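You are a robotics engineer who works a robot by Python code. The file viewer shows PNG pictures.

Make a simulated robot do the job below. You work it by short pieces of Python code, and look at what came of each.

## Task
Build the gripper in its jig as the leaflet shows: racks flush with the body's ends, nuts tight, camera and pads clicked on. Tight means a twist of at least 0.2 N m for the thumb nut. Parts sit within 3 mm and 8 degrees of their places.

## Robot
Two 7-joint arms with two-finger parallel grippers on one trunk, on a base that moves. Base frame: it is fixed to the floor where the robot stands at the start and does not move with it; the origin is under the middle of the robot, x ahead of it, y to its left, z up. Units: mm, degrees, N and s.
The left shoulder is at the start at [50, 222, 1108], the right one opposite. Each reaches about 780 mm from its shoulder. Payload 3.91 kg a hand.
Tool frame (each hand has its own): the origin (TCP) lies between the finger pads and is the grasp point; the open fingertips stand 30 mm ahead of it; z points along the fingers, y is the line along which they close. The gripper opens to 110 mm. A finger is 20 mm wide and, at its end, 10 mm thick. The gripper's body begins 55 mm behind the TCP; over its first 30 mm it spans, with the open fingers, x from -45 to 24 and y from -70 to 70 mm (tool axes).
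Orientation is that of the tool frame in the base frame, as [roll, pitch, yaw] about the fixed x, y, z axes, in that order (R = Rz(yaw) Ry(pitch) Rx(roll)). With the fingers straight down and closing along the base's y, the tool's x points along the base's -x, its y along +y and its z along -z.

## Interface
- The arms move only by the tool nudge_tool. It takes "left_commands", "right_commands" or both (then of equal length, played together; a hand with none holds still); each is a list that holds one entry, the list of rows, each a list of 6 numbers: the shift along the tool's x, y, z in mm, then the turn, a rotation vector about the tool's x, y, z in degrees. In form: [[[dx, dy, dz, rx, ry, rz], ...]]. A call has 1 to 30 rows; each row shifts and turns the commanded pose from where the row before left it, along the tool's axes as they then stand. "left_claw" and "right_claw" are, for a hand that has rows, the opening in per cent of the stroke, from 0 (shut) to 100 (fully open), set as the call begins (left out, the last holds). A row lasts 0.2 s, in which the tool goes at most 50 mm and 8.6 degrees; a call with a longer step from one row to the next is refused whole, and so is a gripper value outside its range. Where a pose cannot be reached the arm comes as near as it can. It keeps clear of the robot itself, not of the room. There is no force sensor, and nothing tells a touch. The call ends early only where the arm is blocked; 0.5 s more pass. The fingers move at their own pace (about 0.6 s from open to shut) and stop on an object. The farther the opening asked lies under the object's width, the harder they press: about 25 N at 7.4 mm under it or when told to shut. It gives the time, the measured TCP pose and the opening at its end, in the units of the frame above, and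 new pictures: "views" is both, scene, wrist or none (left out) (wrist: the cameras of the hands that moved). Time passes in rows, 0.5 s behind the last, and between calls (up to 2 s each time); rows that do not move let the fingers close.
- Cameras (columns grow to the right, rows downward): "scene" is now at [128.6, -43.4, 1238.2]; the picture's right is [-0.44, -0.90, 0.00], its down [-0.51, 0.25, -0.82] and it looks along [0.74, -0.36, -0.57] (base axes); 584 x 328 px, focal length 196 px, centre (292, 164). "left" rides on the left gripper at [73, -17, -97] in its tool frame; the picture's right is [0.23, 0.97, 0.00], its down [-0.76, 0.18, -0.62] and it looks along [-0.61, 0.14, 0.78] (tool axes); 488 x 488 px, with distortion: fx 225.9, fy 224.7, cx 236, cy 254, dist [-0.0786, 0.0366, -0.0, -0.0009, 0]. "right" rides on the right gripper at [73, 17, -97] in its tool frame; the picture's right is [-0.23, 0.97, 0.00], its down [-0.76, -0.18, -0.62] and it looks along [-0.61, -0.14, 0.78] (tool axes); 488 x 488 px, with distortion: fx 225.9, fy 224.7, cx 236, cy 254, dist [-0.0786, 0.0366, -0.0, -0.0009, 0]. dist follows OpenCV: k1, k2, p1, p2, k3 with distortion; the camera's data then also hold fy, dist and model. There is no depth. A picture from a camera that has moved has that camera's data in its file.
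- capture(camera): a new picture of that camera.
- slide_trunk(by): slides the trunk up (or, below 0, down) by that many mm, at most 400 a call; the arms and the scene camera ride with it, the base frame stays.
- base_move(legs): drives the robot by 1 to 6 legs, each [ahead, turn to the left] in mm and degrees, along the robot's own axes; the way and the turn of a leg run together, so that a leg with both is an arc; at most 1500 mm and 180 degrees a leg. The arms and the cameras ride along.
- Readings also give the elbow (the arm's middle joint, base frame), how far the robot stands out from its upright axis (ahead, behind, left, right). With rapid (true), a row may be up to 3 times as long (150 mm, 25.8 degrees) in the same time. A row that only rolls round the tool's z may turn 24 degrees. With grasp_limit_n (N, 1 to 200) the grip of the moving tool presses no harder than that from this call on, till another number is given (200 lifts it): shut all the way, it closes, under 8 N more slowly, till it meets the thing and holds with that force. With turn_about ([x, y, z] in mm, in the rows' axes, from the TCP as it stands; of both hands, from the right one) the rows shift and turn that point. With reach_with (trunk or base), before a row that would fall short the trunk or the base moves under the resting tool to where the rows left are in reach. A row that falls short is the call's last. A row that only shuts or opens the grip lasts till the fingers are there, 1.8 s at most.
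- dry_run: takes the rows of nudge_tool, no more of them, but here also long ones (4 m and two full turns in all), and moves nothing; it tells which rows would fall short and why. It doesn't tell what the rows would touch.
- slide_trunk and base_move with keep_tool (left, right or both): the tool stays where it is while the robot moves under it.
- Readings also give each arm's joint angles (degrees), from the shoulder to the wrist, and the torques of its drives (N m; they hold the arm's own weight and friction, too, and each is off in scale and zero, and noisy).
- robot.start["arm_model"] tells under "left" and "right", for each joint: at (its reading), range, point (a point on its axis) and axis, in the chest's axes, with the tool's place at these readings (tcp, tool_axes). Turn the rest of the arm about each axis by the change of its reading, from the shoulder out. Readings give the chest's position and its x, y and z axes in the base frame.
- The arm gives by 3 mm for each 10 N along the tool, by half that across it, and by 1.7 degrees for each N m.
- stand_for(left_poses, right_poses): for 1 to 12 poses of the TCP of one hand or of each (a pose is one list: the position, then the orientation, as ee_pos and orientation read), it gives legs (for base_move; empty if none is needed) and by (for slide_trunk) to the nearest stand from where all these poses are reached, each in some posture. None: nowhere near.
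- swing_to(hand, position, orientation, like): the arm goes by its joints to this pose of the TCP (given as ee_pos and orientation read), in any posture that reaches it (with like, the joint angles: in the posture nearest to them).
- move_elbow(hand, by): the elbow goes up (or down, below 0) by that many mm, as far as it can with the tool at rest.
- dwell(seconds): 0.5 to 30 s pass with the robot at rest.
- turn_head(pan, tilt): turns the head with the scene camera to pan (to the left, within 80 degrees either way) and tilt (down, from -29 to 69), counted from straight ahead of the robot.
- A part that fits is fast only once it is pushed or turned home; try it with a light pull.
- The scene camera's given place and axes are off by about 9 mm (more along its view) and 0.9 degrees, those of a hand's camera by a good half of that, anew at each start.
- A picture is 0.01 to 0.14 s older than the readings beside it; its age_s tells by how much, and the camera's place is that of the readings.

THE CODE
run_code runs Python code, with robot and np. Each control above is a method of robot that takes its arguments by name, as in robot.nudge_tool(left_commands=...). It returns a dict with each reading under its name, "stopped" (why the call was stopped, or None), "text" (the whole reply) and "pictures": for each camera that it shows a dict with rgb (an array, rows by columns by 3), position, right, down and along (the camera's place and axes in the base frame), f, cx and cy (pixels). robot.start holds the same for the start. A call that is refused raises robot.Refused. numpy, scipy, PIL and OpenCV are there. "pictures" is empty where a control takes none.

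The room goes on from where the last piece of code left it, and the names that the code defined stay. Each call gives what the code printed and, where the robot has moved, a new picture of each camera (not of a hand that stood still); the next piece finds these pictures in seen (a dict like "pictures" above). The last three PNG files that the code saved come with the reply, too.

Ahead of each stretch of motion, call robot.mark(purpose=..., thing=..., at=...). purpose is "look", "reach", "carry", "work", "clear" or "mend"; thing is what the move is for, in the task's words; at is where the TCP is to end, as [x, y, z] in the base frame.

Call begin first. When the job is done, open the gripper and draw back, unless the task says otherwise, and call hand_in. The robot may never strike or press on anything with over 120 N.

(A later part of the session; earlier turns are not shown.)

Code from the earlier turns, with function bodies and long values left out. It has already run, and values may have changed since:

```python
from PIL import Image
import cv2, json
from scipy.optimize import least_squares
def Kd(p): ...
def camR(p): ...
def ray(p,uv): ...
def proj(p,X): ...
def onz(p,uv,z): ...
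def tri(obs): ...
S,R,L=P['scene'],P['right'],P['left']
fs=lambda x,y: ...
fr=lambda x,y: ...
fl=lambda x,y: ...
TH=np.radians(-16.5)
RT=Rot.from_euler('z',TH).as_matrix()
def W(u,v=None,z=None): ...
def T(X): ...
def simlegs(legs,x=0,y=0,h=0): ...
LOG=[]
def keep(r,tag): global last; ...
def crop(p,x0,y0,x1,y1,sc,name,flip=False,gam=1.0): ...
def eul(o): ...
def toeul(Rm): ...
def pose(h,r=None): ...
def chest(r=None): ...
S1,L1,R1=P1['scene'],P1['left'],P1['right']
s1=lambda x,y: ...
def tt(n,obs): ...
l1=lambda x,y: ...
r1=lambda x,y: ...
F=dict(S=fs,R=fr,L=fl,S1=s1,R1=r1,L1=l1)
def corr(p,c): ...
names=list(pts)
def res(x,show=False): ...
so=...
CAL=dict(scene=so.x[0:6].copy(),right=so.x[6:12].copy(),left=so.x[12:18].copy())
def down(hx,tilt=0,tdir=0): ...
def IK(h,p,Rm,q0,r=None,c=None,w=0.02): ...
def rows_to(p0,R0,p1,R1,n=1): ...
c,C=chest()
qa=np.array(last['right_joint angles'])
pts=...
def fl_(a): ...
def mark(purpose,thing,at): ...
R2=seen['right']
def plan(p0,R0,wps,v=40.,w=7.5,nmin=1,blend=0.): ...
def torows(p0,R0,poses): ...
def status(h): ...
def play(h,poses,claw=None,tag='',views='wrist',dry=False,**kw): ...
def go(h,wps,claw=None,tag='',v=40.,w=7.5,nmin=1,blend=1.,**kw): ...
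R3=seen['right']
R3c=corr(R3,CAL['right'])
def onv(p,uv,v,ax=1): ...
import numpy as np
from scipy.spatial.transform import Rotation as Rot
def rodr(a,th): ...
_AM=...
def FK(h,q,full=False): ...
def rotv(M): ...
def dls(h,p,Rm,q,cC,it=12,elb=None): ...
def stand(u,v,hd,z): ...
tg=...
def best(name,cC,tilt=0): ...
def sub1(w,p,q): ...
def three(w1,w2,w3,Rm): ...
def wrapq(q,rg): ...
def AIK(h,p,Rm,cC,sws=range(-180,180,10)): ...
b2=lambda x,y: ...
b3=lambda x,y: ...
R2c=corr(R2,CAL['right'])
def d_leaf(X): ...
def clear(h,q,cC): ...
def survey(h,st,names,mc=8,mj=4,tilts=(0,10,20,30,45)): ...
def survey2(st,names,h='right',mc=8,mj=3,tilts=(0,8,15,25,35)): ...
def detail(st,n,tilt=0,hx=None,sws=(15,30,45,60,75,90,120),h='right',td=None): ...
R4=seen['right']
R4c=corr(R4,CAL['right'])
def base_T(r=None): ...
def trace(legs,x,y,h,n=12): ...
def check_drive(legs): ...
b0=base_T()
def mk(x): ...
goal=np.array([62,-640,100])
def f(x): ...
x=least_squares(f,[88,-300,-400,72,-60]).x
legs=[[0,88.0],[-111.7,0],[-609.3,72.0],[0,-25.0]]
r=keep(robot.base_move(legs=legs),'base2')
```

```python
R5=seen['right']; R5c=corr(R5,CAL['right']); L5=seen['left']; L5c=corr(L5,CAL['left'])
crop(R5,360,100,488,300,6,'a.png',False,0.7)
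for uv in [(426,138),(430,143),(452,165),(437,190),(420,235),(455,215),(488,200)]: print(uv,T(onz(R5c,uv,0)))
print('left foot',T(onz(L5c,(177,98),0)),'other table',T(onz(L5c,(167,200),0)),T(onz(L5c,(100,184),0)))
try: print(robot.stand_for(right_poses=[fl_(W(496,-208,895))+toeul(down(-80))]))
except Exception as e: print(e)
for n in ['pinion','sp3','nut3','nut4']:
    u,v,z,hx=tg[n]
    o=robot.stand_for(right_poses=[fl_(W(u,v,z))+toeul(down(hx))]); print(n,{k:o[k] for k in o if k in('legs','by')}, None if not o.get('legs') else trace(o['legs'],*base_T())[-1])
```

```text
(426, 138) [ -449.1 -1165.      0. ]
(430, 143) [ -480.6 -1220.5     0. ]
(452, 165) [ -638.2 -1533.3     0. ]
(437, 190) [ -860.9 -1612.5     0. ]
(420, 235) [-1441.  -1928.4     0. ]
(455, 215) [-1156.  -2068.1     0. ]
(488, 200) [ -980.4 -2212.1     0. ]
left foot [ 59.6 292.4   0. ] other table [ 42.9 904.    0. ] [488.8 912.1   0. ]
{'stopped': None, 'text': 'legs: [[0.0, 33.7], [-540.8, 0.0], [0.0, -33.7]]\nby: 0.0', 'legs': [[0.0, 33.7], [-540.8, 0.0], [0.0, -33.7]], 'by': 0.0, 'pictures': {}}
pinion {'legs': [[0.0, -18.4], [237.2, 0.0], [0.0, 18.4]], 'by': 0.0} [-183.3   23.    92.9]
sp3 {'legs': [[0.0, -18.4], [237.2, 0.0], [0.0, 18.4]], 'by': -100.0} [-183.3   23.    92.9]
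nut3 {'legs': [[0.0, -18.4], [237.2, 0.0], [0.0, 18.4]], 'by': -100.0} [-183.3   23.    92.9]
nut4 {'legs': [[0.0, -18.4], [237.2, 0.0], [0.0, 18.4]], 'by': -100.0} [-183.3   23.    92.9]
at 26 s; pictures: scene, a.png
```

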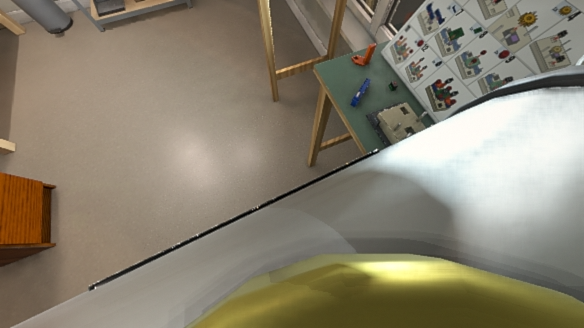

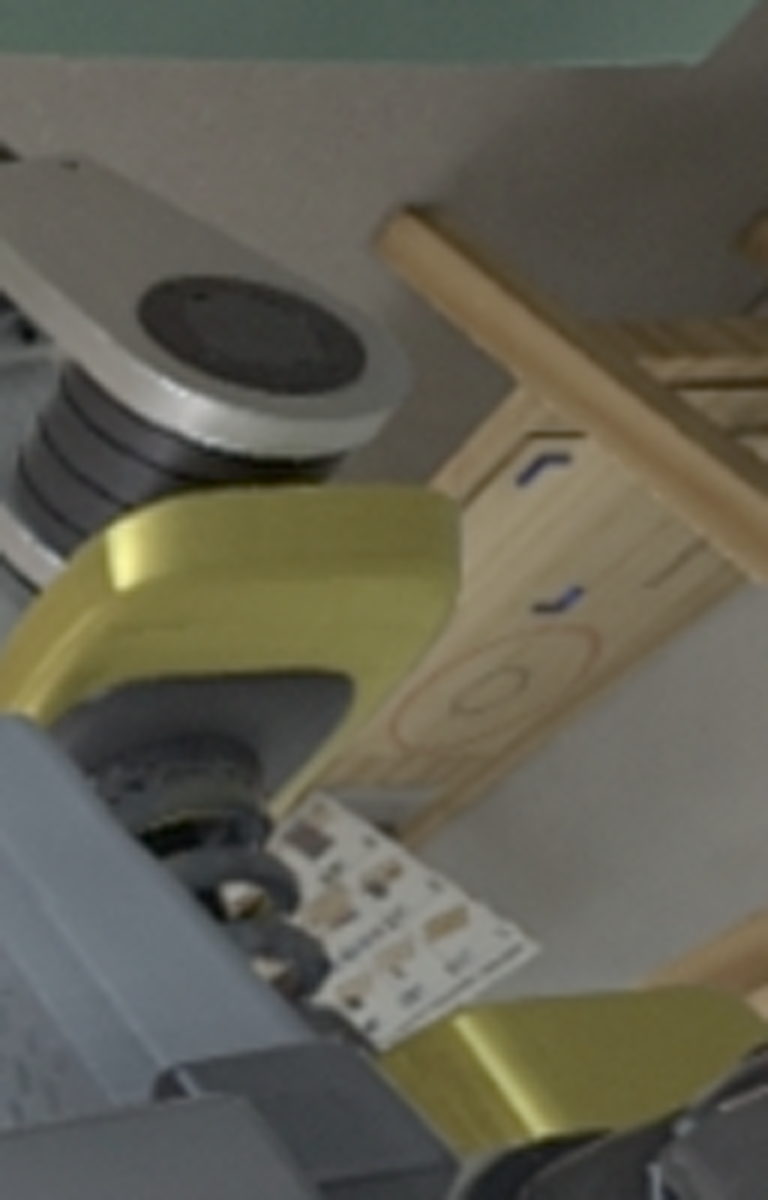

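```python
def q_stand(ps,lp=None):
    kw=dict(right_poses=[fl_(W(*p_[:3]))+toeul(down(p_[3])) for p_ in ps]) if ps else {}
    if lp: kw['left_poses']=[fl_(W(*p_[:3]))+toeul(down(p_[3])) for p_ in lp]
    o=robot.stand_for(**kw)
    if o.get('legs') is None: print(ps,o['text'][:150]); return
    e=trace(o['legs'],*base_T())[-1]; print(ps,lp,'->',e,o['by'],'foot dist',np.hypot(max(55-e[0],e[0]-95,0),e[1]+298).round(),np.hypot(477-e[0],e[1]+298).round())
for v in (-200,-100,0,50,100,150,200):
    q_stand([(450,v,900,-90),(450,-700,900,-90)])
for v in (-100,0,100,150):
    q_stand([(300,v,900,-90),(300,-750,900,-90)])
q_stand([(900,0,1000,-90)])
q_stand([(650,0,900,-90)])
```

```text
[(450, -200, 900, -90), (450, -700, 900, -90)] None -> [   1.4 -643.4   92.9] 0.0 foot dist 349.0 588.0
[(450, -100, 900, -90), (450, -700, 900, -90)] None -> [ 150.9 -635.9  107.9] 0.0 foot dist 343.0 470.0
[(450, 0, 900, -90), (450, -700, 900, -90)] None -> [ 225.8 -632.   122.9] -100.0 foot dist 359.0 418.0
[(450, 50, 900, -90), (450, -700, 900, -90)] None -> [ 225.8 -632.   152.9] -100.0 foot dist 359.0 418.0
[(450, 100, 900, -90), (450, -700, 900, -90)] None -> [ 225.8 -632.   152.9] -100.0 foot dist 359.0 418.0
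[(450, 150, 900, -90), (450, -700, 900, -90)] legs: None
by: None
[(450, 200, 900, -90), (450, -700, 900, -90)] legs: None
by: None
[(300, -100, 900, -90), (300, -750, 900, -90)] None -> [-231.2 -505.2   92.9] -100.0 foot dist 353.0 738.0
[(300, 0, 900, -90), (300, -750, 900, -90)] None -> [-231.2 -505.2   92.9] -100.0 foot dist 353.0 738.0
[(300, 100, 900, -90), (300, -750, 900, -90)] None -> [  76.1 -639.6  152.9] -100.0 foot dist 342.0 527.0
[(300, 150, 900, -90), (300, -750, 900, -90)] legs: None
by: None
[(900, 0, 1000, -90)] legs: None
by: None
[(650, 0, 900, -90)] None -> [ 225.8 -632.   122.9] -100.0 foot dist 359.0 418.0
at 26 s; pictures: scene
```

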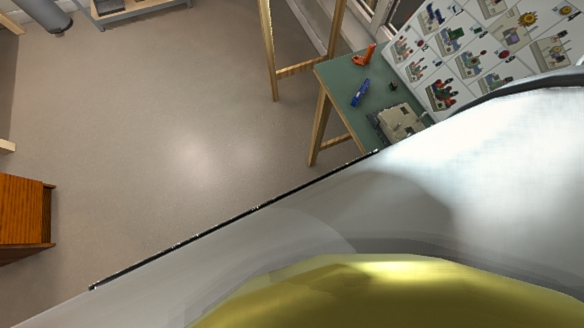

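```python
legs=[[0,-33.0],[-130,33.0],[-535,87.0],[0,-58.0]]
tr=check_drive(legs)
d=np.hypot(np.maximum(np.maximum(55-tr[:,0],tr[:,0]-95),0),np.maximum(np.maximum(-298-tr[:,1],tr[:,1]+258),0)); print(d[12:38:2].round())
mark('reach','motor',W(496,-208,900))
r=keep(robot.base_move(legs=legs),'base3'); print(r['stopped'],base_T(), T([*r['robot x, y, heading'][:2],0]), r['robot x, y, heading'][2]+16.5)
```

```text
end [  74.8 -664.6  121.9] wheel/knee-legs 58 hips-top 91 arms 91 maxu 74.772802891883
[306. 313. 320. 326. 330. 332. 333. 338. 343. 350. 356. 362. 367.]
None (np.float64(75.41770170606932), np.float64(-661.6261559743344), np.float64(122.32498215167135)) [  78.  -660.5    0. ] 122.3
at 36 s; pictures: scene, right, left
```

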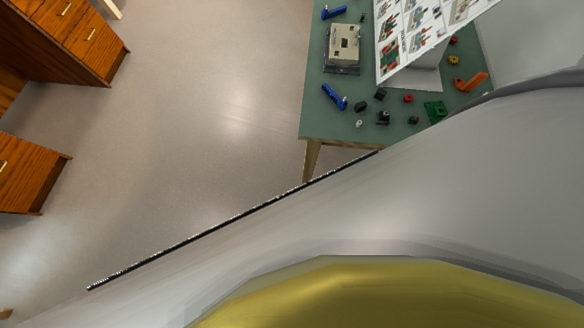

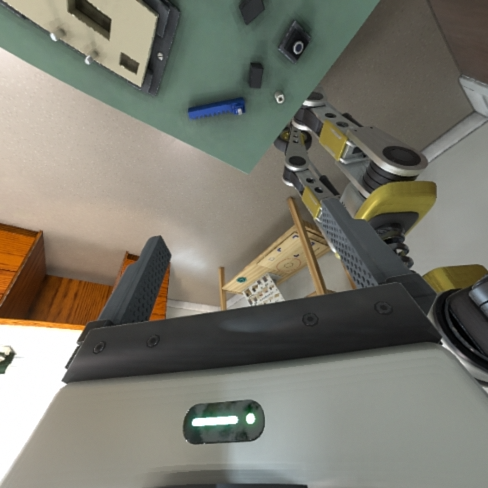

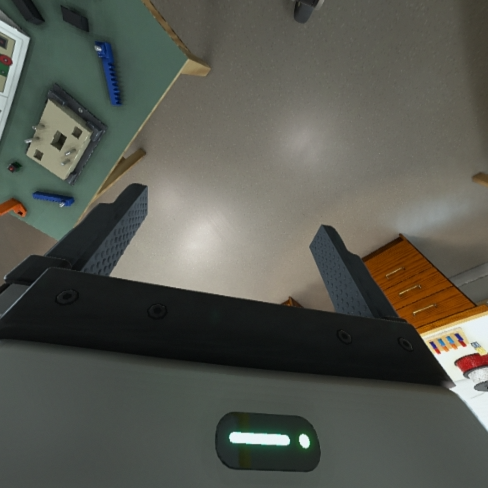

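```python
S6,R6,L6=seen['scene'],seen['right'],seen['left']
XP={n:so.x[21:].reshape(-1,3)[i] for i,n in enumerate(names)}
def show(p,box,sc,name,pts=None,lines=None,flip=False,gam=0.75,grid=False):
    x0,y0,x1,y1=[int(round(a)) for a in box]; im=p['rgb']; x0=max(x0,0);y0=max(y0,0);x1=min(x1,im.shape[1]);y1=min(y1,im.shape[0])
    c=(255*(im[y0:y1,x0:x1]/255.)**gam).astype(np.uint8); c=np.ascontiguousarray(cv2.resize(c,None,fx=sc,fy=sc,interpolation=cv2.INTER_CUBIC))
    f=lambda uv:tuple(int(round(a*8)) for a in ((np.array(uv)-[x0,y0])*sc-.5))
    for L_ in (lines or []):
        col=(255,255,0)
        if isinstance(L_,tuple): L_,col=L_
        uv=proj(p,np.array(L_))
        for a,b in zip(uv,uv[1:]):
            if abs(a).max()<2000 and abs(b).max()<2000: cv2.line(c,f(a),f(b),col,1,cv2.LINE_AA,3)
    for X in (pts if pts is not None else []):
        uv=proj(p,np.array(X))
        if abs(uv).max()<2000: cv2.circle(c,f(uv),20,(255,0,255),1,cv2.LINE_AA,3)
    if flip: c=np.ascontiguousarray(c[::-1,::-1])
    if name: Image.fromarray(c).save(name)
    return c
pl=list(XP.values())
show(corr(S6,CAL['scene']),(290,0,500,190),5,'a.png',pl); show(corr(R6,CAL['right']),(0,0,330,190),4,'b.png',pl); show(corr(L6,CAL['left']),(0,0,220,250),4,'c.png',pl)
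```

```text
at 36 s; pictures: a.png, b.png, c.png
```

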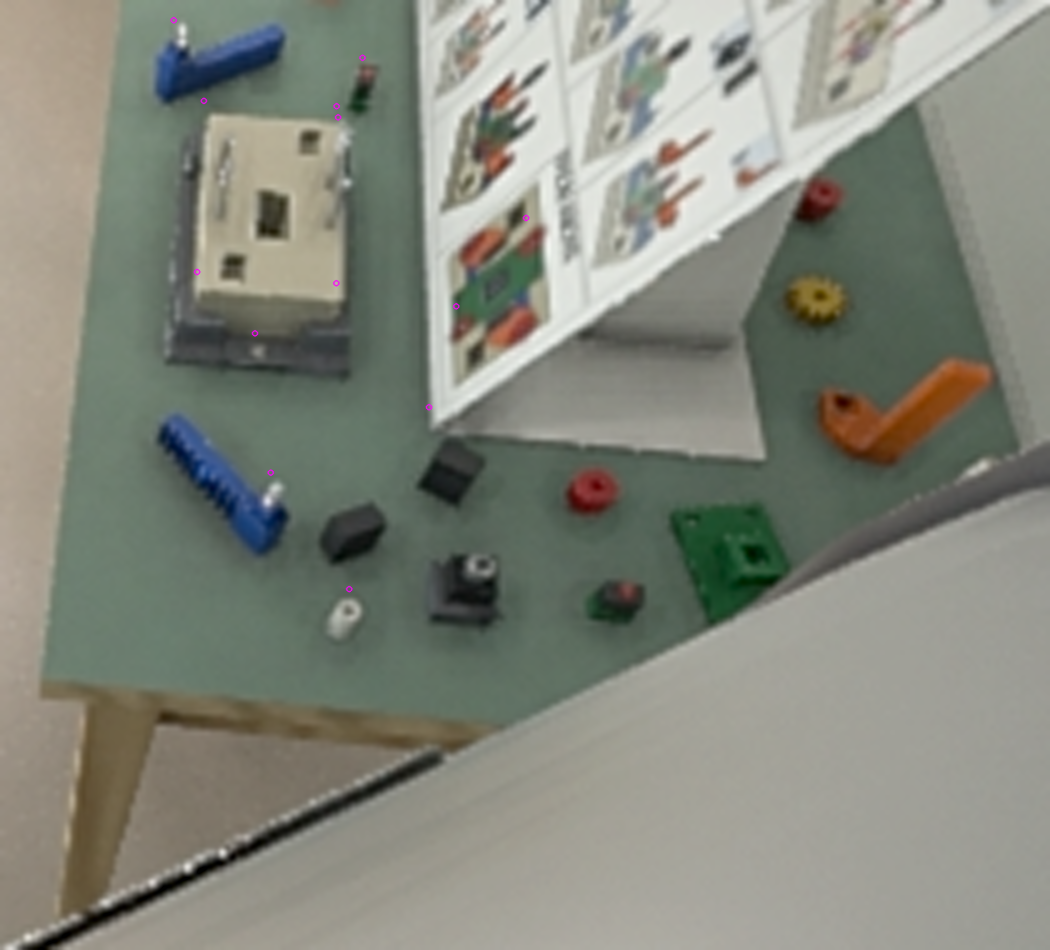

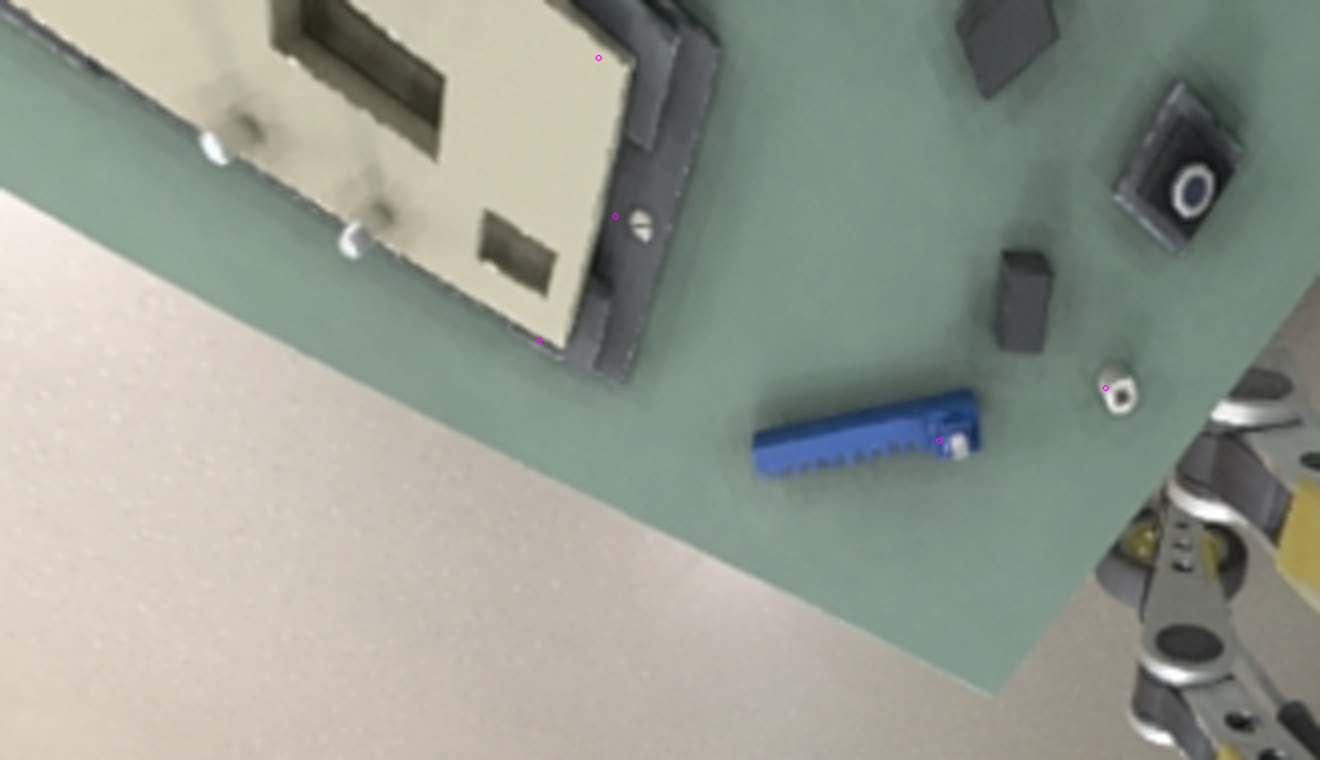

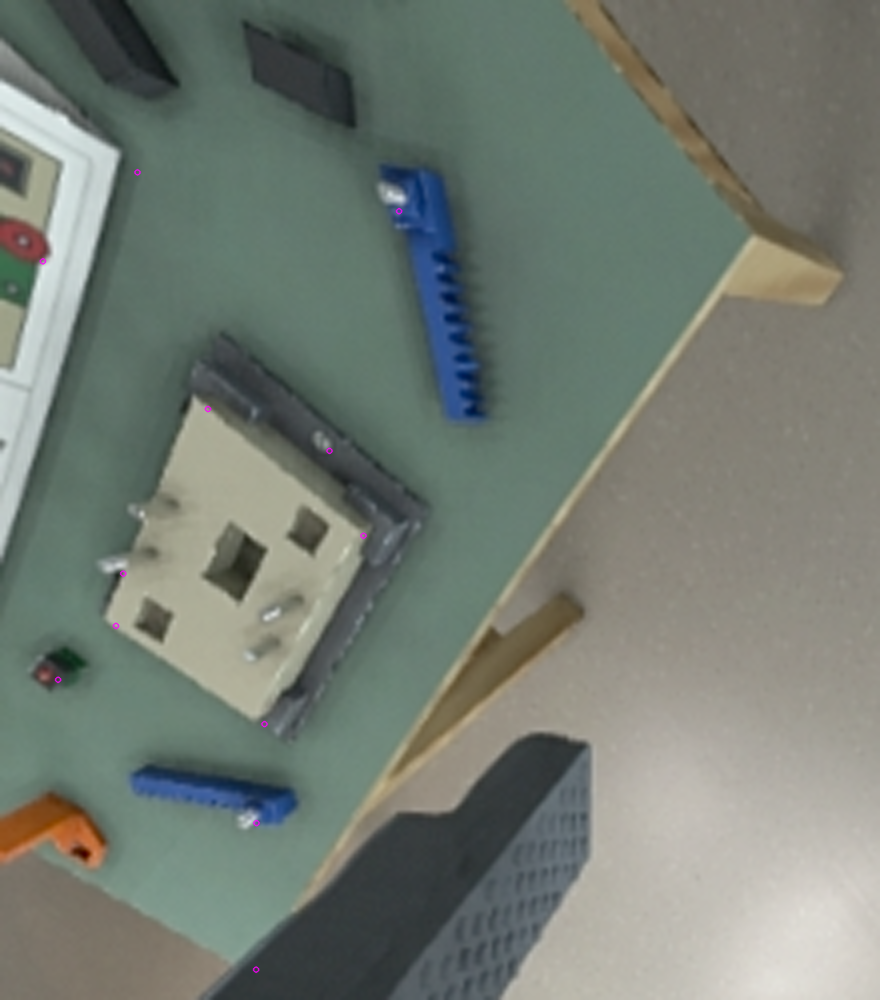

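```python
CMD={h:pose(h) for h in('left','right')}
def swivel(h,q):
    pts=FK(h,q,True)[2]; d=pts[5]-pts[1]; d/=np.linalg.norm(d); side=np.cross(d,[0,0,1.]); side/=np.linalg.norm(side); up=np.cross(side,d); e=pts[3]-pts[1]
    return np.degrees(np.arctan2(e@side*(1 if h=='right' else -1),e@up))
def sim(h,wps,q=None,start=None,cC=None,verbose=True,**kw):
    q=np.array(last[h+'_joint angles'],float) if q is None else q; cC=cC or chest(); p0,R0=start or CMD[h]
    ps=plan(p0,R0,wps,**{'v':20,'w':4,'blend':2.,**kw}); ma=mh=1e9; me=0; mj=1e9
    for i,(p_,R_) in enumerate(ps):
        qn,e=dls(h,p_,R_,q,cC,8); dq=abs(qn-q).max(); q=qn; a,b,E=clear(h,q,cC); ma=min(ma,a); mh=min(mh,b); me=max(me,e); rg=_AM[h]['rg']; mj=min(mj,np.minimum(q-rg[:,0],rg[:,1]-q)[[0,1,2,4,5,6]].min())
        if verbose and (i%verbose==0 or i==len(ps)-1): print('  ',T(p_).round().astype(int).tolist(),q.round().astype(int).tolist(),'sw',round(swivel(h,q)),'el',E.round().astype(int).tolist(),'cl',round(a),round(b),'e',round(e,1))
    print(f' sim: arm {ma:.0f} hand {mh:.0f} err {me:.1f} jm {mj:.0f} sw {swivel(h,q):.0f} q {q.round().astype(int).tolist()}'); return q
def hdg(Rm): x=Rm[:,0]@RT; return np.degrees(np.arctan2(x[1],x[0]))
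status('right'); print(hdg(CMD['right'][1]))
print([T(onz(R2c,uv,890)) for uv in [(360-808/6,310-645/6),(360-915/6,310-715/6),(360-972/6,310-690/6)]])
wp=[(W(250,-235,1050),down(-35,5,80)),(W(370,-250,1000),down(-70,0,0)),(W(497,-225,985),down(-85)),(W(497,-216,900),down(-85))]
q=sim('right',wp,verbose=4)
```

```text
right t=36.5 T=[ 153.5 -162.4 1212. ] err=[0. 0. 0.] rot=[0. 0. 0.] gap=110.0 elbow=[ 398.9 -247.8 1244.9] q=[92, 69, -61, 98, 114, -115, -64] stop=None
45.20000000000001
[array([ 485.1, -191.5,  890. ]), array([ 490.4, -224.3,  890. ]), array([ 505.9, -225.3,  890. ])]
   [156, -164, 1208] [92, 70, -61, 99, 114, -114, -62] sw 111 el [405, -255, 1244] cl 119 168 e 0.0
   [174, -178, 1177] [89, 78, -63, 109, 111, -108, -49] sw 107 el [438, -280, 1238] cl 92 139 e 0.0
   [193, -192, 1146] [87, 86, -65, 118, 107, -102, -35] sw 102 el [464, -308, 1236] cl 66 115 e 0.0
   [211, -206, 1116] [84, 92, -68, 125, 102, -96, -20] sw 98 el [484, -334, 1237] cl 46 106 e 0.0
   [229, -219, 1085] [81, 97, -71, 132, 96, -92, -5] sw 93 el [498, -357, 1240] cl 32 92 e 0.0
   [251, -233, 1055] [77, 102, -75, 137, 89, -88, 11] sw 88 el [508, -378, 1245] cl 22 76 e 0.0
   [297, -241, 1031] [75, 112, -81, 136, 87, -82, 16] sw 83 el [523, -422, 1257] cl 7 42 e 0.0
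   [351, -247, 1009] [73, 120, -87, 132, 88, -76, 19] sw 78 el [530, -463, 1269] cl 0 51 e 0.0
   [418, -241, 994] [73, 125, -92, 122, 90, -72, 14] sw 74 el [531, -490, 1274] cl -1 73 e 0.0
   [484, -226, 976] [74, 125, -97, 108, 93, -69, 9] sw 71 el [532, -491, 1270] cl -2 30 e 0.0
   [497, -217, 910] [76, 118, -109, 100, 91, -57, 8] sw 63 el [531, -458, 1254] cl -1 18 e 0.0
   [497, -216, 900] [76, 117, -111, 99, 91, -56, 8] sw 62 el [530, -453, 1252] cl 0 18 e 0.0
 sim: arm -2 hand 18 err 0.0 jm 1 sw 62 q [76, 117, -111, 99, 91, -56, 8]
at 36 s; pictures: none, as the robot has not moved
```

```python
w1=(W(235,-185,1010),down(-50,8,90))
o=[x for x in AIK('right',*w1,chest(),range(90,171,10)) if x[1][5]<0]
for s_,q,mg in o: print(s_,q.round().astype(int).tolist(),clear('right',q,chest()))
q1=[x for x in o if x[0]==130][0][1]
wp=[(W(370,-235,985),down(-70,5,60)),(W(497,-230,975),down(-85)),(W(497,-216,900),down(-85))]
q=sim('right',wp,q=q1,start=w1,verbose=4)
wp=[(W(497,-220,950),down(-85)),(W(370,-225,950),down(-88)),(W(200,-150,965),down(-90)),(W(125,-10,975),down(-90)),(W(125,-10,920),down(-90))]
q=sim('right',wp,q=q,start=(W(497,-216,900),down(-85)),verbose=5)
qa=np.array(last['right_joint angles']); c,C=chest()
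for s_ in np.linspace(0,1,6):
    qq=qa+(q1-qa)*s_; print(T(c+C@FK('right',qq)[0]),clear('right',qq,(c,C)))
```

```text
90 [-58, 84, 52, 128, 77, -84, 27] (np.float64(39.556122779807254), np.float64(37.265575575935834), array([ 490.4, -345.1, 1213.1]))
90 [122, 96, -128, 128, 77, -84, 27] (np.float64(39.545816218762866), np.float64(37.28335739041331), array([ 490.5, -345.1, 1213.2]))
100 [-24, 77, 23, 128, 73, -93, 24] (np.float64(43.41430534736838), np.float64(37.25696754164685), array([ 486.6, -350. , 1169.2]))
110 [-13, 69, 18, 128, 68, -102, 21] (np.float64(54.89173297639081), np.float64(37.25064678555317), array([ 475.1, -354.8, 1126.5]))
120 [-7, 60, 17, 128, 63, -110, 18] (np.float64(73.64323247704169), np.float64(37.24677028288068), array([ 456.4, -359.4, 1086.5]))
Traceback (most recent call last):
  File "code30", line 5, in <module>
    q1=[x for x in o if x[0]==130][0][1]
       ~~~~~~~~~~~~~~~~~~~~~~~~~~~^^^
IndexError: list index out of range
at 36 s; pictures: none, as the robot has not moved
```

```python
q1=[x for x in o if x[0]==120][0][1]
wp=[(W(370,-235,985),down(-70,5,60)),(W(497,-230,975),down(-85)),(W(497,-216,900),down(-85))]
q=sim('right',wp,q=q1,start=w1,verbose=4)
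wp=[(W(497,-220,950),down(-85)),(W(370,-225,950),down(-88)),(W(200,-150,965),down(-90)),(W(125,-10,975),down(-90)),(W(125,-10,920),down(-90))]
q=sim('right',wp,q=q,start=(W(497,-216,900),down(-85)),verbose=5)
qa=np.array(last['right_joint angles']); c,C=chest()
for s_ in np.linspace(0,1,6):
    qq=qa+(q1-qa)*s_; print(T(c+C@FK('right',qq)[0]),clear('right',qq,(c,C)))
```

```text
[244, -188, 1008] [-10, 59, 20, 129, 63, -110, 17] sw 121 el [459, -368, 1083] cl 71 35 e 0.0
   [316, -215, 995] [-27, 49, 42, 131, 59, -114, 12] sw 126 el [471, -438, 1057] cl 56 20 e 0.0
   [389, -233, 984] [-36, 41, 56, 126, 57, -115, 5] sw 127 el [473, -489, 1050] cl 57 63 e 0.0
   [465, -231, 976] [-38, 40, 65, 113, 57, -114, -2] sw 128 el [477, -500, 1055] cl 53 49 e 0.0
   [497, -221, 929] [-38, 39, 62, 102, 54, -106, -6] sw 126 el [474, -501, 1051] cl 45 18 e 0.0
   [497, -216, 900] [-37, 38, 58, 99, 52, -101, -7] sw 125 el [470, -500, 1045] cl 45 18 e 0.0
 sim: arm 45 hand 9 err 0.0 jm 0 sw 125 q [-37, 38, 58, 99, 52, -101, -7]
   [497, -217, 910] [-37, 39, 59, 100, 52, -103, -7] sw 125 el [472, -499, 1047] cl 45 18 e 0.0
   [438, -222, 950] [-35, 39, 58, 113, 55, -112, 6] sw 129 el [468, -492, 1042] cl 62 50 e 0.0
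   [341, -212, 953] [-25, 42, 41, 122, 54, -115, 27] sw 130 el [454, -453, 1032] cl 32 32 e 0.0
   [250, -172, 961] [-4, 49, 15, 117, 55, -115, 44] sw 130 el [426, -372, 1039] cl 41 3 e 0.0
   [179, -111, 968] [23, 47, -8, 102, 52, -115, 47] sw 133 el [364, -302, 1048] cl 58 44 e 0.0
   [134, -28, 968] [44, 39, -20, 75, 44, -110, 38] sw 138 el [293, -253, 1074] cl 61 83 e 0.0
   [125, -10, 920] [45, 35, -23, 64, 41, -101, 34] sw 138 el [275, -253, 1068] cl 63 68 e 0.0
 sim: arm 23 hand 2 err 0.0 jm 0 sw 138 q [45, 35, -23, 64, 41, -101, 34]
[ 154.4 -163.3 1211.9] (np.float64(116.96739430399322), np.float64(171.62136087948966), array([ 400.9, -252.2, 1245.2]))
[ 145.4 -162.7 1159.6] (np.float64(88.96372990073365), np.float64(143.5178805314261), array([ 396.4, -250. , 1205.4]))
[ 147.1 -165.4 1111.3] (np.float64(79.82585691350056), np.float64(127.01922862454734), array([ 400.1, -260.2, 1164. ]))
[ 161.7 -170.  1068.6] (np.float64(78.31161045273632), np.float64(99.64208274827088), array([ 412.2, -283. , 1126.7]))
[ 191.  -176.4 1033.7] (np.float64(87.76677602485458), np.float64(83.85053432421732), array([ 431.7, -317.2, 1099.2]))
[ 235.3 -185.1 1010.1] (np.float64(73.64323247704169), np.float64(37.24677028288068), array([ 456.4, -359.4, 1086.5]))
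at 36 s; pictures: none, as the robot has not moved
```

```python
w1=(W(215,-195,1015),down(-62,10,95))
o=[x for x in AIK('right',*w1,chest(),range(110,141,4)) if x[1][5]<0 and x[2]>2]
s_,q1,_=o[-1]; print(s_,q1,clear('right',q1,chest()))
def swing(h,p,Rm,q,tag):
    r=keep(robot.swing_to(hand=h,position=fl_(p),orientation=toeul(Rm),like=fl_(q)),tag); CMD[h]=(np.array(p,float),Rm.copy()); status(h); return r
def cap(cam,tag):
    r=robot.capture(camera=cam); pic=r['pictures'][cam]
    LOG.append(dict(tag=tag,cam=cam,p=pic,r={a:b for a,b in last.items() if a not in('pictures','text')})); return pic
for k,v in dict(R2=R2,R4=R4).items(): pass
mark('reach','motor',w1[0])
r=swing('right',*w1,q1,'w1'); R7=cap('right','w1')
show(R7,(0,0,488,330),3,'a.png',flip=True)
```

```text
122 [  -2.8   58.7   12.5  132.    61.4 -111.5   33.6] (np.float64(83.29753304686739), np.float64(59.47724427001223), array([ 446.7, -353.2, 1078.5]))
right t=40.1 T=[ 214.7 -195.2 1014.7] err=[-0.3 -0.2 -0.3] rot=[ 0.1  0.3 -0.2] gap=110.0 elbow=[ 460.6 -348.4 1105.2] q=[-6, 65, 13, 132, 65, -106, 37] stop=None
at 40 s; pictures: scene, right, a.png
```

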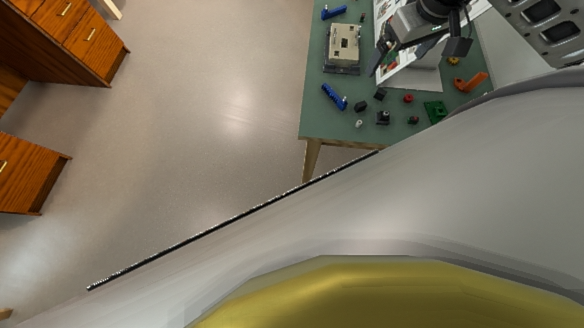

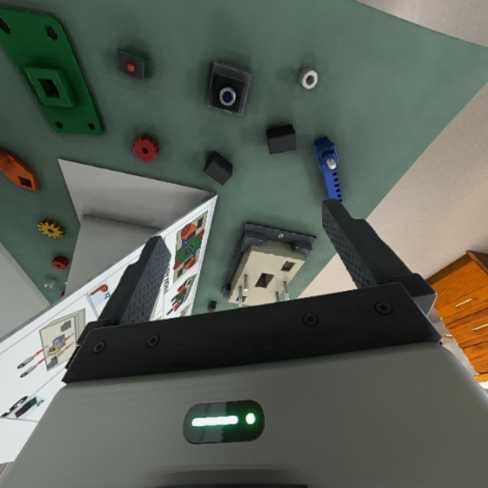

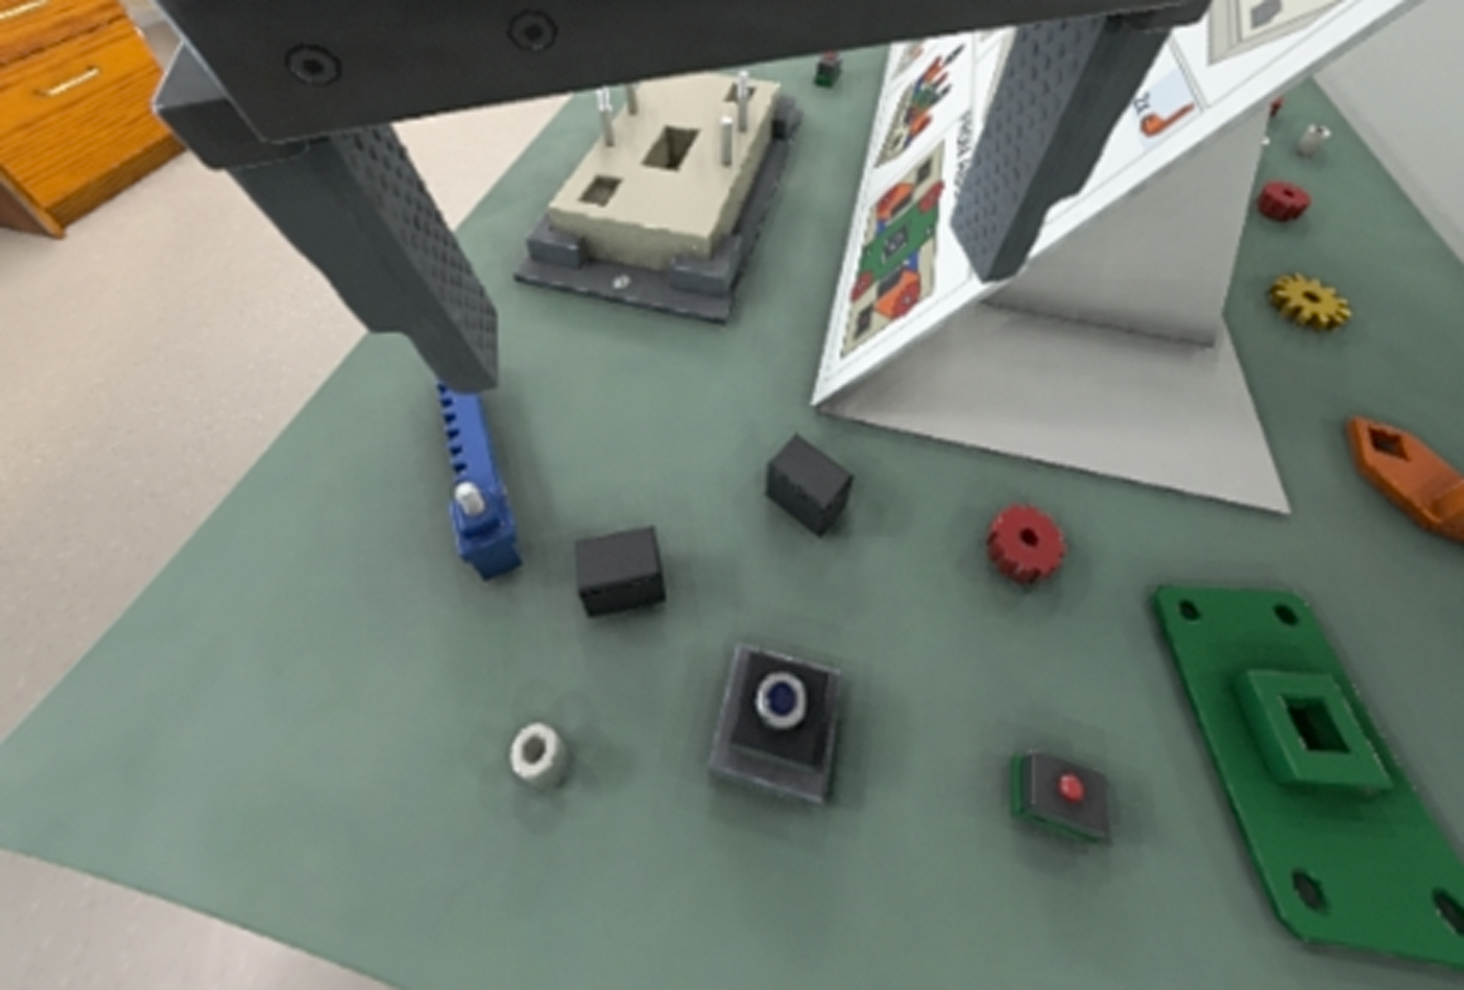

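```python
from scipy.sparse import lil_matrix
VW={'S':('scene',S,0),'R':('right',R,0),'L':('left',L,0),'S1':('scene',S1,1),'R1':('right',R1,1),'L1':('left',L1,1),'R2':('right',R2,1),'R3':('right',R3,1),'R6':('right',R6,3),'R7':('right',R7,3),'L6':('left',L6,3),'S6':('scene',S6,3)}
OBS={}
def addobs(view,f,**k):
    for n,xy in k.items(): OBS.setdefault(n,{})[view]=np.array(f(*xy),float)
for n,d_ in pts.items():
    for v_,xy in d_.items(): OBS.setdefault(n,{})[v_]=np.array(F[v_](*xy),float)
addobs('R7',lambda x,y:(488-x/3,330-y/3),spacer=(535,751),lens=(781,699),swR=(1071,787),nut1=(1029,537),bh1=(1188,610),bh2=(1286,614),bh3=(1308,891),rackRstud=(466,492),screwR=(621,281),leafBR=(811,405),basec=(1290,513),pinion=(1311,297),bodyFR=(547,214),bodyBR=(712,240),bodyBL=(779,82),nut2=(1285,190),studBL=(743,74))
addobs('R6',lambda x,y:(x/4,y/4),spacer=(1122,397),lens=(1194,189),rackRstud=(960,447),screwR=(641,226),bodyBR=(633,66),bodyFR=(563,348),tabFR=(995,695))
addobs('R2',lambda x,y:(360-x/6,310-y/6),bh2=(474,819),bh1=(348,901),bh4=(663,990),bh3=(531,1098),nut1=(58,962),pinion=(446,433),swR=(168,1228),basec=(468,700),nut2=(393,321),sp2=(824,520),purple=(920,683),shaft=(858,615))
addobs('R2',b2,lens=(165,896),leafBR=(243,537))
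addobs('R3',b3,spacer=(438,524),lens=(586,441),swR=(774,439),nut1=(693,343),bh1=(810,358),bh2=(868,343),bh3=(910,457),bh4=(977,438),rackRstud=(316,391),screwR=(303,281),leafBR=(500,317),basec=(855,294),pinion=(828,166),purple=(1162,349),shaft=(1126,308),sp2=(1079,260),tabFR=(37,686),bodyFR=(224,233),bodyBR=(374,223))
addobs('R1',r1,swR=(718,470)); addobs('L1',l1,lens=(1257,687),nut1=(1097,522),bh1=(1112,440),bh2=(1108,395),bh4=(1217,389),purple=(1197,257))
addobs('R',fr,tabFR=(7,60)); addobs('S',fs,tabFR=(1255,675))
addobs('L6',lambda x,y:(x/4,y/4),rackRstud=(388,192),screwR=(321,440),bodyBR=(197,400),bodyFR=(371,525),bodyBL=(105,617),bodyFL=(259,716),leafBR=(120,152),tabFR=(755,236),swL=(45,676),rackLstud=(245,820),studBL=(105,567),nutpic2=(24,241))
addobs('S6',lambda x,y:(290+x/5,y/5),spacer=(349,609),lens=(481,566),swR=(627,592),nut1=(597,487),pinion=(821,297),basec=(766,460),leafBR=(434,428),screwR=(259,351),rackRstud=(276,487),tabFR=(42,680),bodyFR=(195,290),bodyBR=(344,300),bodyFL=(209,115),swL=(369,70),rackLstud=(181,28))
def camfix(p,c,s,d=None):
    """mount correction c, stand offset s (dx,dy,dyaw about the table centre), reading noise d"""
    q=corr(p,c if d is None else c+d)
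    Rz=rodr(np.array([0,0,1.]),np.radians(s[2])); o=W(250,0,0)
    q['position']=Rz@(q['position']-o)+o+[s[0],s[1],0]
    for k in('right','down','along'): q[k]=Rz@q[k]
    return q
def fproj(p,X):
    c=(X-p['position'])@np.stack([p['right'],p['down'],p['along']],1); x=c[...,0]/c[...,2]; y=c[...,1]/c[...,2]
    if 'dist' in p:
        k1,k2,p1,p2,_=p['dist']; r2=x*x+y*y; g=1+k1*r2+k2*r2*r2; x,y=x*g+2*p1*x*y+p2*(r2+2*x*x),y*g+p1*(r2+2*y*y)+2*p2*x*y
    return np.stack([p['f']*x+p['cx'],p.get('fy',p['f'])*y+p['cy']],-1)
SOFF={}
def BA(ref):
    ns=[n for n in OBS if len(OBS[n])>1]; vs=list(VW); sts=sorted({v[2] for v in VW.values()}-{ref}); cams=['scene','right','left']
    X0=np.array([tri([(corr(VW[v][1],CAL[VW[v][0]]),uv) for v,uv in OBS[n].items()])[0] for n in ns])
    per={v:([i for i,n in enumerate(ns) if v in OBS[n]],np.array([OBS[n][v] for n in ns if v in OBS[n]])) for v in vs}
    a=18;b=a+3*len(sts);c_=b+6*len(vs)
    def un(x): return dict(zip(cams,x[:18].reshape(3,6))),{**dict(zip(sts,x[a:b].reshape(-1,3))),ref:np.zeros(3)},x[b:c_].reshape(-1,6),x[c_:].reshape(-1,3)
    def rs(x,det=False):
        cal,so_,dn,X=un(x); out=[]
        for k,v in enumerate(vs):
            i,uv=per[v]; e=fproj(camfix(VW[v][1],cal[VW[v][0]],so_[VW[v][2]],dn[k]),X[i])-uv; out.append(e.ravel()/.45)
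            if det: print(v,'rms',np.sqrt((e**2).mean()).round(2),'noise',np.round(dn[k],2).tolist(),[(ns[j],*ee.round(1).tolist()) for j,ee in zip(i,e) if abs(ee).max()>1.2])
        out+=[x[:18]/np.r_[7,7,12,.7,.7,.7,[4,4,5,.45,.45,.45]*2],x[a:b]/np.tile([10,10,1],len(sts)),(dn/[.5,.5,.5,.08,.08,.08]).ravel()]
        return np.concatenate(out)
    s=least_squares(rs,np.r_[np.concatenate([CAL[k] for k in cams]),np.zeros(c_-18),X0.ravel()],loss='soft_l1',f_scale=1.5); rs(s.x,True)
    cal,so_,dn,X=un(s.x); cov=np.sqrt(np.diag(np.linalg.inv(s.jac.T@s.jac)))
    for k in cams: CAL[k]=cal[k].copy(); print(k,np.round(cal[k],2).tolist(),'+-',np.round(cov[cams.index(k)*6:][:6],2).tolist())
    SOFF.update(so_); print({k:np.round(v,2).tolist() for k,v in so_.items()})
    return dict(zip(ns,X))
XP=BA(3)
print({n:T(x).round(1).tolist() for n,x in XP.items()})
```

```text
Traceback (most recent call last):
  File "code33", line 7, in <module>
    for n,d_ in pts.items():
                ^^^^^^^^^
AttributeError: 'numpy.ndarray' object has no attribute 'items'. Did you mean: 'item'?
at 40 s; pictures: none, as the robot has not moved
```

```python
PK0={'leafTR':dict(S=(795,62),S1=(970,25)),
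'leafBR':dict(S=(820,497),S1=(1120,570),R=(390,392),R1=(470,702),L1=(995,673),L=(110,376)),
'leafBL':dict(S=(222,548),S1=(70,942),L1=(238,493),L=(830,682)),
'tabBR':dict(S=(880,305),S1=(1213,243),L1=(1325,238)),
'bodyBR':dict(S=(770,515),R=(503,358),L=(205,345),S1=(1025,662),L1=(845,770),R1=(240,845)),
'bodyBL':dict(S=(528,537),R=(773,367),S1=(643,807),L1=(515,685)),
'bodyFR':dict(S=(812,590),R=(515,242),L=(215,190),S1=(1075,822),L1=(800,1002),R1=(155,1095)),
'bodyFL':dict(S=(548,620),R=(815,245),S1=(620,1035),L1=(427,897)),
'screwR':dict(R=(480,265),S1=(1086,761),L1=(853,894),R1=(298,970)),
'rackRstud':dict(S=(1010,520),R=(223,300),S1=(1341,600),L1=(1200,960),R1=(633,840)),
'rackLstud':dict(S=(418,657),L=(718,380),L1=(226,915)),
'spacer':dict(S=(1044,500),S1=(1387,527),L1=(1316,862),R1=(795,720)),
'tabFL':dict(S=(67,818),R=(1302,120),L=(1068,450)),
'nutpic1':dict(S1=(930,500),L1=(843,523),R1=(190,600),L=(207,550)),
'nutpic2':dict(S1=(1001,568),L1=(882,613),R1=(305,686),L=(208,458),R=(486,430)),
'swL':dict(S=(415,550),S1=(443,862),L1=(402,607),L=(652,563)),
'studBL':dict(S=(628,490),R=(683,393),L=(376,450),S1=(776,716),L1=(615,718)),
}
for n,d_ in PK0.items():
    for v_,xy in d_.items(): OBS.setdefault(n,{})[v_]=np.array(F[v_](*xy),float)
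addobs('R7',lambda x,y:(488-x/3,330-y/3),spacer=(535,751),lens=(781,699),swR=(1071,787),nut1=(1029,537),bh1=(1188,610),bh2=(1286,614),bh3=(1308,891),rackRstud=(466,492),screwR=(621,281),leafBR=(811,405),basec=(1290,513),pinion=(1311,297),bodyFR=(547,214),bodyBR=(712,240),bodyBL=(779,82),nut2=(1285,190),studBL=(743,74))
addobs('R6',lambda x,y:(x/4,y/4),spacer=(1122,397),lens=(1194,189),rackRstud=(960,447),screwR=(641,226),bodyBR=(633,66),bodyFR=(563,348),tabFR=(995,695))
addobs('R2',lambda x,y:(360-x/6,310-y/6),bh2=(474,819),bh1=(348,901),bh4=(663,990),bh3=(531,1098),nut1=(58,962),pinion=(446,433),swR=(168,1228),basec=(468,700),nut2=(393,321),sp2=(824,520),purple=(920,683),shaft=(858,615))
addobs('R2',b2,lens=(165,896),leafBR=(243,537))
addobs('R3',b3,spacer=(438,524),lens=(586,441),swR=(774,439),nut1=(693,343),bh1=(810,358),bh2=(868,343),bh3=(910,457),bh4=(977,438),rackRstud=(316,391),screwR=(303,281),leafBR=(500,317),basec=(855,294),pinion=(828,166),purple=(1162,349),shaft=(1126,308),sp2=(1079,260),tabFR=(37,686),bodyFR=(224,233),bodyBR=(374,223))
addobs('R1',r1,swR=(718,470)); addobs('L1',l1,lens=(1257,687),nut1=(1097,522),bh1=(1112,440),bh2=(1108,395),bh4=(1217,389),purple=(1197,257))
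addobs('R',fr,tabFR=(7,60)); addobs('S',fs,tabFR=(1255,675))
addobs('L6',lambda x,y:(x/4,y/4),rackRstud=(388,192),screwR=(321,440),bodyBR=(197,400),bodyFR=(371,525),bodyBL=(105,617),bodyFL=(259,716),leafBR=(120,152),tabFR=(755,236),swL=(45,676),rackLstud=(245,820),studBL=(105,567),nutpic2=(24,241))
addobs('S6',lambda x,y:(290+x/5,y/5),spacer=(349,609),lens=(481,566),swR=(627,592),nut1=(597,487),pinion=(821,297),basec=(766,460),leafBR=(434,428),screwR=(259,351),rackRstud=(276,487),tabFR=(42,680),bodyFR=(195,290),bodyBR=(344,300),bodyFL=(209,115),swL=(369,70),rackLstud=(181,28))
def camfix(p,c,s,d=None):
    """mount correction c, stand offset s (dx,dy,dyaw about the table centre), reading noise d"""
    q=corr(p,c if d is None else c+d)
    Rz=rodr(np.array([0,0,1.]),np.radians(s[2])); o=W(250,0,0)
    q['position']=Rz@(q['position']-o)+o+[s[0],s[1],0]
    for k in('right','down','along'): q[k]=Rz@q[k]
    return q
def fproj(p,X):
    c=(X-p['position'])@np.stack([p['right'],p['down'],p['along']],1); x=c[...,0]/c[...,2]; y=c[...,1]/c[...,2]
    if 'dist' in p:
        k1,k2,p1,p2,_=p['dist']; r2=x*x+y*y; g=1+k1*r2+k2*r2*r2; x,y=x*g+2*p1*x*y+p2*(r2+2*x*x),y*g+p1*(r2+2*y*y)+2*p2*x*y
    return np.stack([p['f']*x+p['cx'],p.get('fy',p['f'])*y+p['cy']],-1)
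SOFF={}
def BA(ref):
    ns=[n for n in OBS if len(OBS[n])>1]; vs=list(VW); sts=sorted({v[2] for v in VW.values()}-{ref}); cams=['scene','right','left']
    X0=np.array([tri([(corr(VW[v][1],CAL[VW[v][0]]),uv) for v,uv in OBS[n].items()])[0] for n in ns])
    per={v:([i for i,n in enumerate(ns) if v in OBS[n]],np.array([OBS[n][v] for n in ns if v in OBS[n]])) for v in vs}
    a=18;b=a+3*len(sts);c_=b+6*len(vs)
    def un(x): return dict(zip(cams,x[:18].reshape(3,6))),{**dict(zip(sts,x[a:b].reshape(-1,3))),ref:np.zeros(3)},x[b:c_].reshape(-1,6),x[c_:].reshape(-1,3)
    def rs(x,det=False):
        cal,so_,dn,X=un(x); out=[]
        for k,v in enumerate(vs):
            i,uv=per[v]; e=fproj(camfix(VW[v][1],cal[VW[v][0]],so_[VW[v][2]],dn[k]),X[i])-uv; out.append(e.ravel()/.45)
            if det: print(v,'rms',np.sqrt((e**2).mean()).round(2),'noise',np.round(dn[k],2).tolist(),[(ns[j],*ee.round(1).tolist()) for j,ee in zip(i,e) if abs(ee).max()>1.2])
        out+=[x[:18]/np.r_[7,7,12,.7,.7,.7,[4,4,5,.45,.45,.45]*2],x[a:b]/np.tile([10,10,1],len(sts)),(dn/[.5,.5,.5,.08,.08,.08]).ravel()]
        return np.concatenate(out)
    s=least_squares(rs,np.r_[np.concatenate([CAL[k] for k in cams]),np.zeros(c_-18),X0.ravel()],loss='soft_l1',f_scale=1.5); rs(s.x,True)
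    cal,so_,dn,X=un(s.x); cov=np.sqrt(np.diag(np.linalg.inv(s.jac.T@s.jac)))
    for k in cams: CAL[k]=cal[k].copy(); print(k,np.round(cal[k],2).tolist(),'+-',np.round(cov[cams.index(k)*6:][:6],2).tolist())
    SOFF.update(so_); print({k:np.round(v,2).tolist() for k,v in so_.items()})
    return dict(zip(ns,X))
XP=BA(3)
print({n:T(x).round(1).tolist() for n,x in XP.items()})
print(R7['right'].tolist(),R7['position'].tolist(),last['right_ee_pos'],last['right_orientation'])
```

```text
S rms 0.44 noise [-0.01, 0.19, -0.11, -0.03, -0.01, 0.03] []
R rms 0.53 noise [0.13, -0.13, -0.05, 0.02, 0.01, 0.01] [('bodyFR', -0.1, -1.3)]
L rms 0.67 noise [-0.33, 0.37, -0.09, -0.06, -0.03, -0.08] [('bodyFR', -0.7, -2.5)]
S1 rms 0.29 noise [-0.16, 0.01, 0.06, 0.01, -0.03, 0.0] []
R1 rms 0.3 noise [-0.05, 0.17, 0.25, -0.05, -0.03, 0.02] []
L1 rms 0.32 noise [0.28, -0.28, -0.09, 0.13, 0.04, 0.04] []
R2 rms 0.2 noise [-0.09, -0.02, 0.03, 0.0, -0.02, 0.02] []
R3 rms 0.29 noise [0.15, 0.01, -0.23, 0.0, 0.02, -0.03] []
R6 rms 0.37 noise [-0.07, 0.17, 0.12, -0.03, 0.0, -0.01] []
R7 rms 0.43 noise [-0.1, -0.21, -0.19, 0.05, -0.0, 0.01] [('bodyFR', -0.1, 2.0)]
L6 rms 0.79 noise [0.0, -0.0, 0.15, -0.04, 0.01, 0.02] [('bodyBR', -0.1, -1.3), ('bodyFR', -3.0, 0.5)]
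S6 rms 0.31 noise [0.13, -0.2, 0.04, 0.01, 0.04, -0.03] []
scene [-13.84, -0.31, -12.11, -0.77, -0.59, -0.12] +- [1.47, 2.32, 1.39, 0.15, 0.16, 0.14]
right [-2.0, -0.28, -13.23, 0.16, -0.64, 0.5] +- [0.81, 2.18, 1.43, 0.12, 0.12, 0.13]
left [-2.55, 7.06, -2.91, -0.06, 0.33, -0.38] +- [1.57, 2.28, 1.72, 0.17, 0.15, 0.15]
{0: [0.94, 1.48, -0.18], 1: [-0.01, 2.8, 0.06], 3: [0.0, 0.0, 0.0]}
{'leafTR': [376.5, -126.8, 1120.3], 'leafBR': [230.5, -126.0, 860.8], 'leafBL': [230.3, 290.9, 863.7], 'tabBR': [573.1, -314.7, 853.7], 'bodyBR': [168.5, -67.3, 889.6], 'bodyBL': [168.8, 85.1, 891.0], 'bodyFR': [85.3, -67.6, 890.7], 'bodyFL': [84.2, 84.2, 889.8], 'screwR': [126.3, -79.9, 862.3], 'rackRstud': [130.2, -212.3, 897.3], 'rackLstud': [61.0, 155.1, 896.6], 'spacer': [176.5, -267.2, 874.4], 'tabFL': [22.3, 334.5, 851.8], 'nutpic1': [264.8, -44.3, 920.2], 'nutpic2': [241.2, -68.1, 880.4], 'swL': [191.2, 161.3, 875.7], 'studBL': [159.5, 26.2, 925.1], 'lens': [240.5, -240.8, 886.3], 'swR': [322.0, -239.4, 876.0], 'nut1': [315.5, -167.6, 870.4], 'bh1': [372.8, -175.4, 859.7], 'bh2': [405.0, -169.8, 861.3], 'bh3': [385.7, -241.5, 860.1], 'basec': [422.1, -126.8, 857.6], 'pinion': [468.5, -2.2, 864.3], 'nut2': [483.5, 89.9, 867.7], 'tabFR': [17.3, -314.2, 852.4], 'bh4': [419.2, -234.4, 860.2], 'sp2': [538.0, -128.6, 870.6], 'purple': [501.6, -216.1, 887.7], 'shaft': [498.9, -195.6, 895.4]}
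[-0.9991, 0.0338, -0.0259] [560.7, -566.8, 1097.1] [565.4, -478.1, 1014.7] [-176.3, 9.4, -78.4]
at 40 s; pictures: none, as the robot has not moved
```

```python
def cam(pic,k='right'): return corr(pic,CAL[k])
def tool2w(X,h='right',r=None):
    p_,R_=pose(h,r); return np.array(X,float)@R_.T+p_
def finger_lines(gap,h='right',r=None):
    out=[]
    for s_ in(-1,1):
        y=s_*gap/2; y2=s_*(gap/2+10)
        out+=[tool2w([[10,y,-30],[10,y,30],[-10,y,30],[-10,y,-30]],h,r),tool2w([[10,y,30],[10,y2,30],[10,y2,10]],h,r)]
    return out
a=show(cam(R7),(80,180,200,330),5,None,lines=finger_lines(110),gam=.6); b=show(cam(R7),(300,180,420,330),5,None,lines=finger_lines(110),gam=.6)
Image.fromarray(np.hstack([a,b])).save('a.png')
```

```text
at 40 s; pictures: a.png
```

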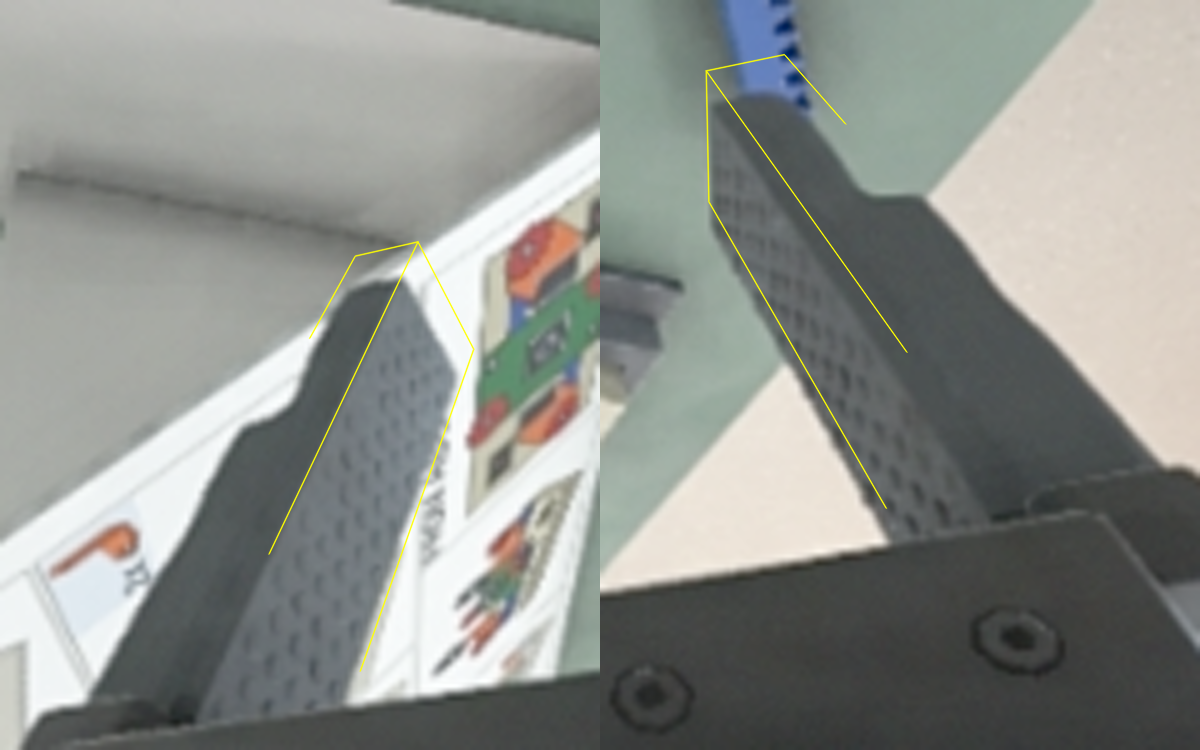

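```python
a=show(L6,(95,170,175,250),8,None,gam=.6); b=show(L6,(295,210,375,290),8,None,gam=.6)
c_=show(R6,(120,215,200,295),8,None,gam=.6); d_=show(R5,(295,180,375,260),8,None,gam=.6)
Image.fromarray(np.vstack([np.hstack([a,b]),np.hstack([c_,d_])])).save('a.png')
```

```text
at 40 s; pictures: a.png
```

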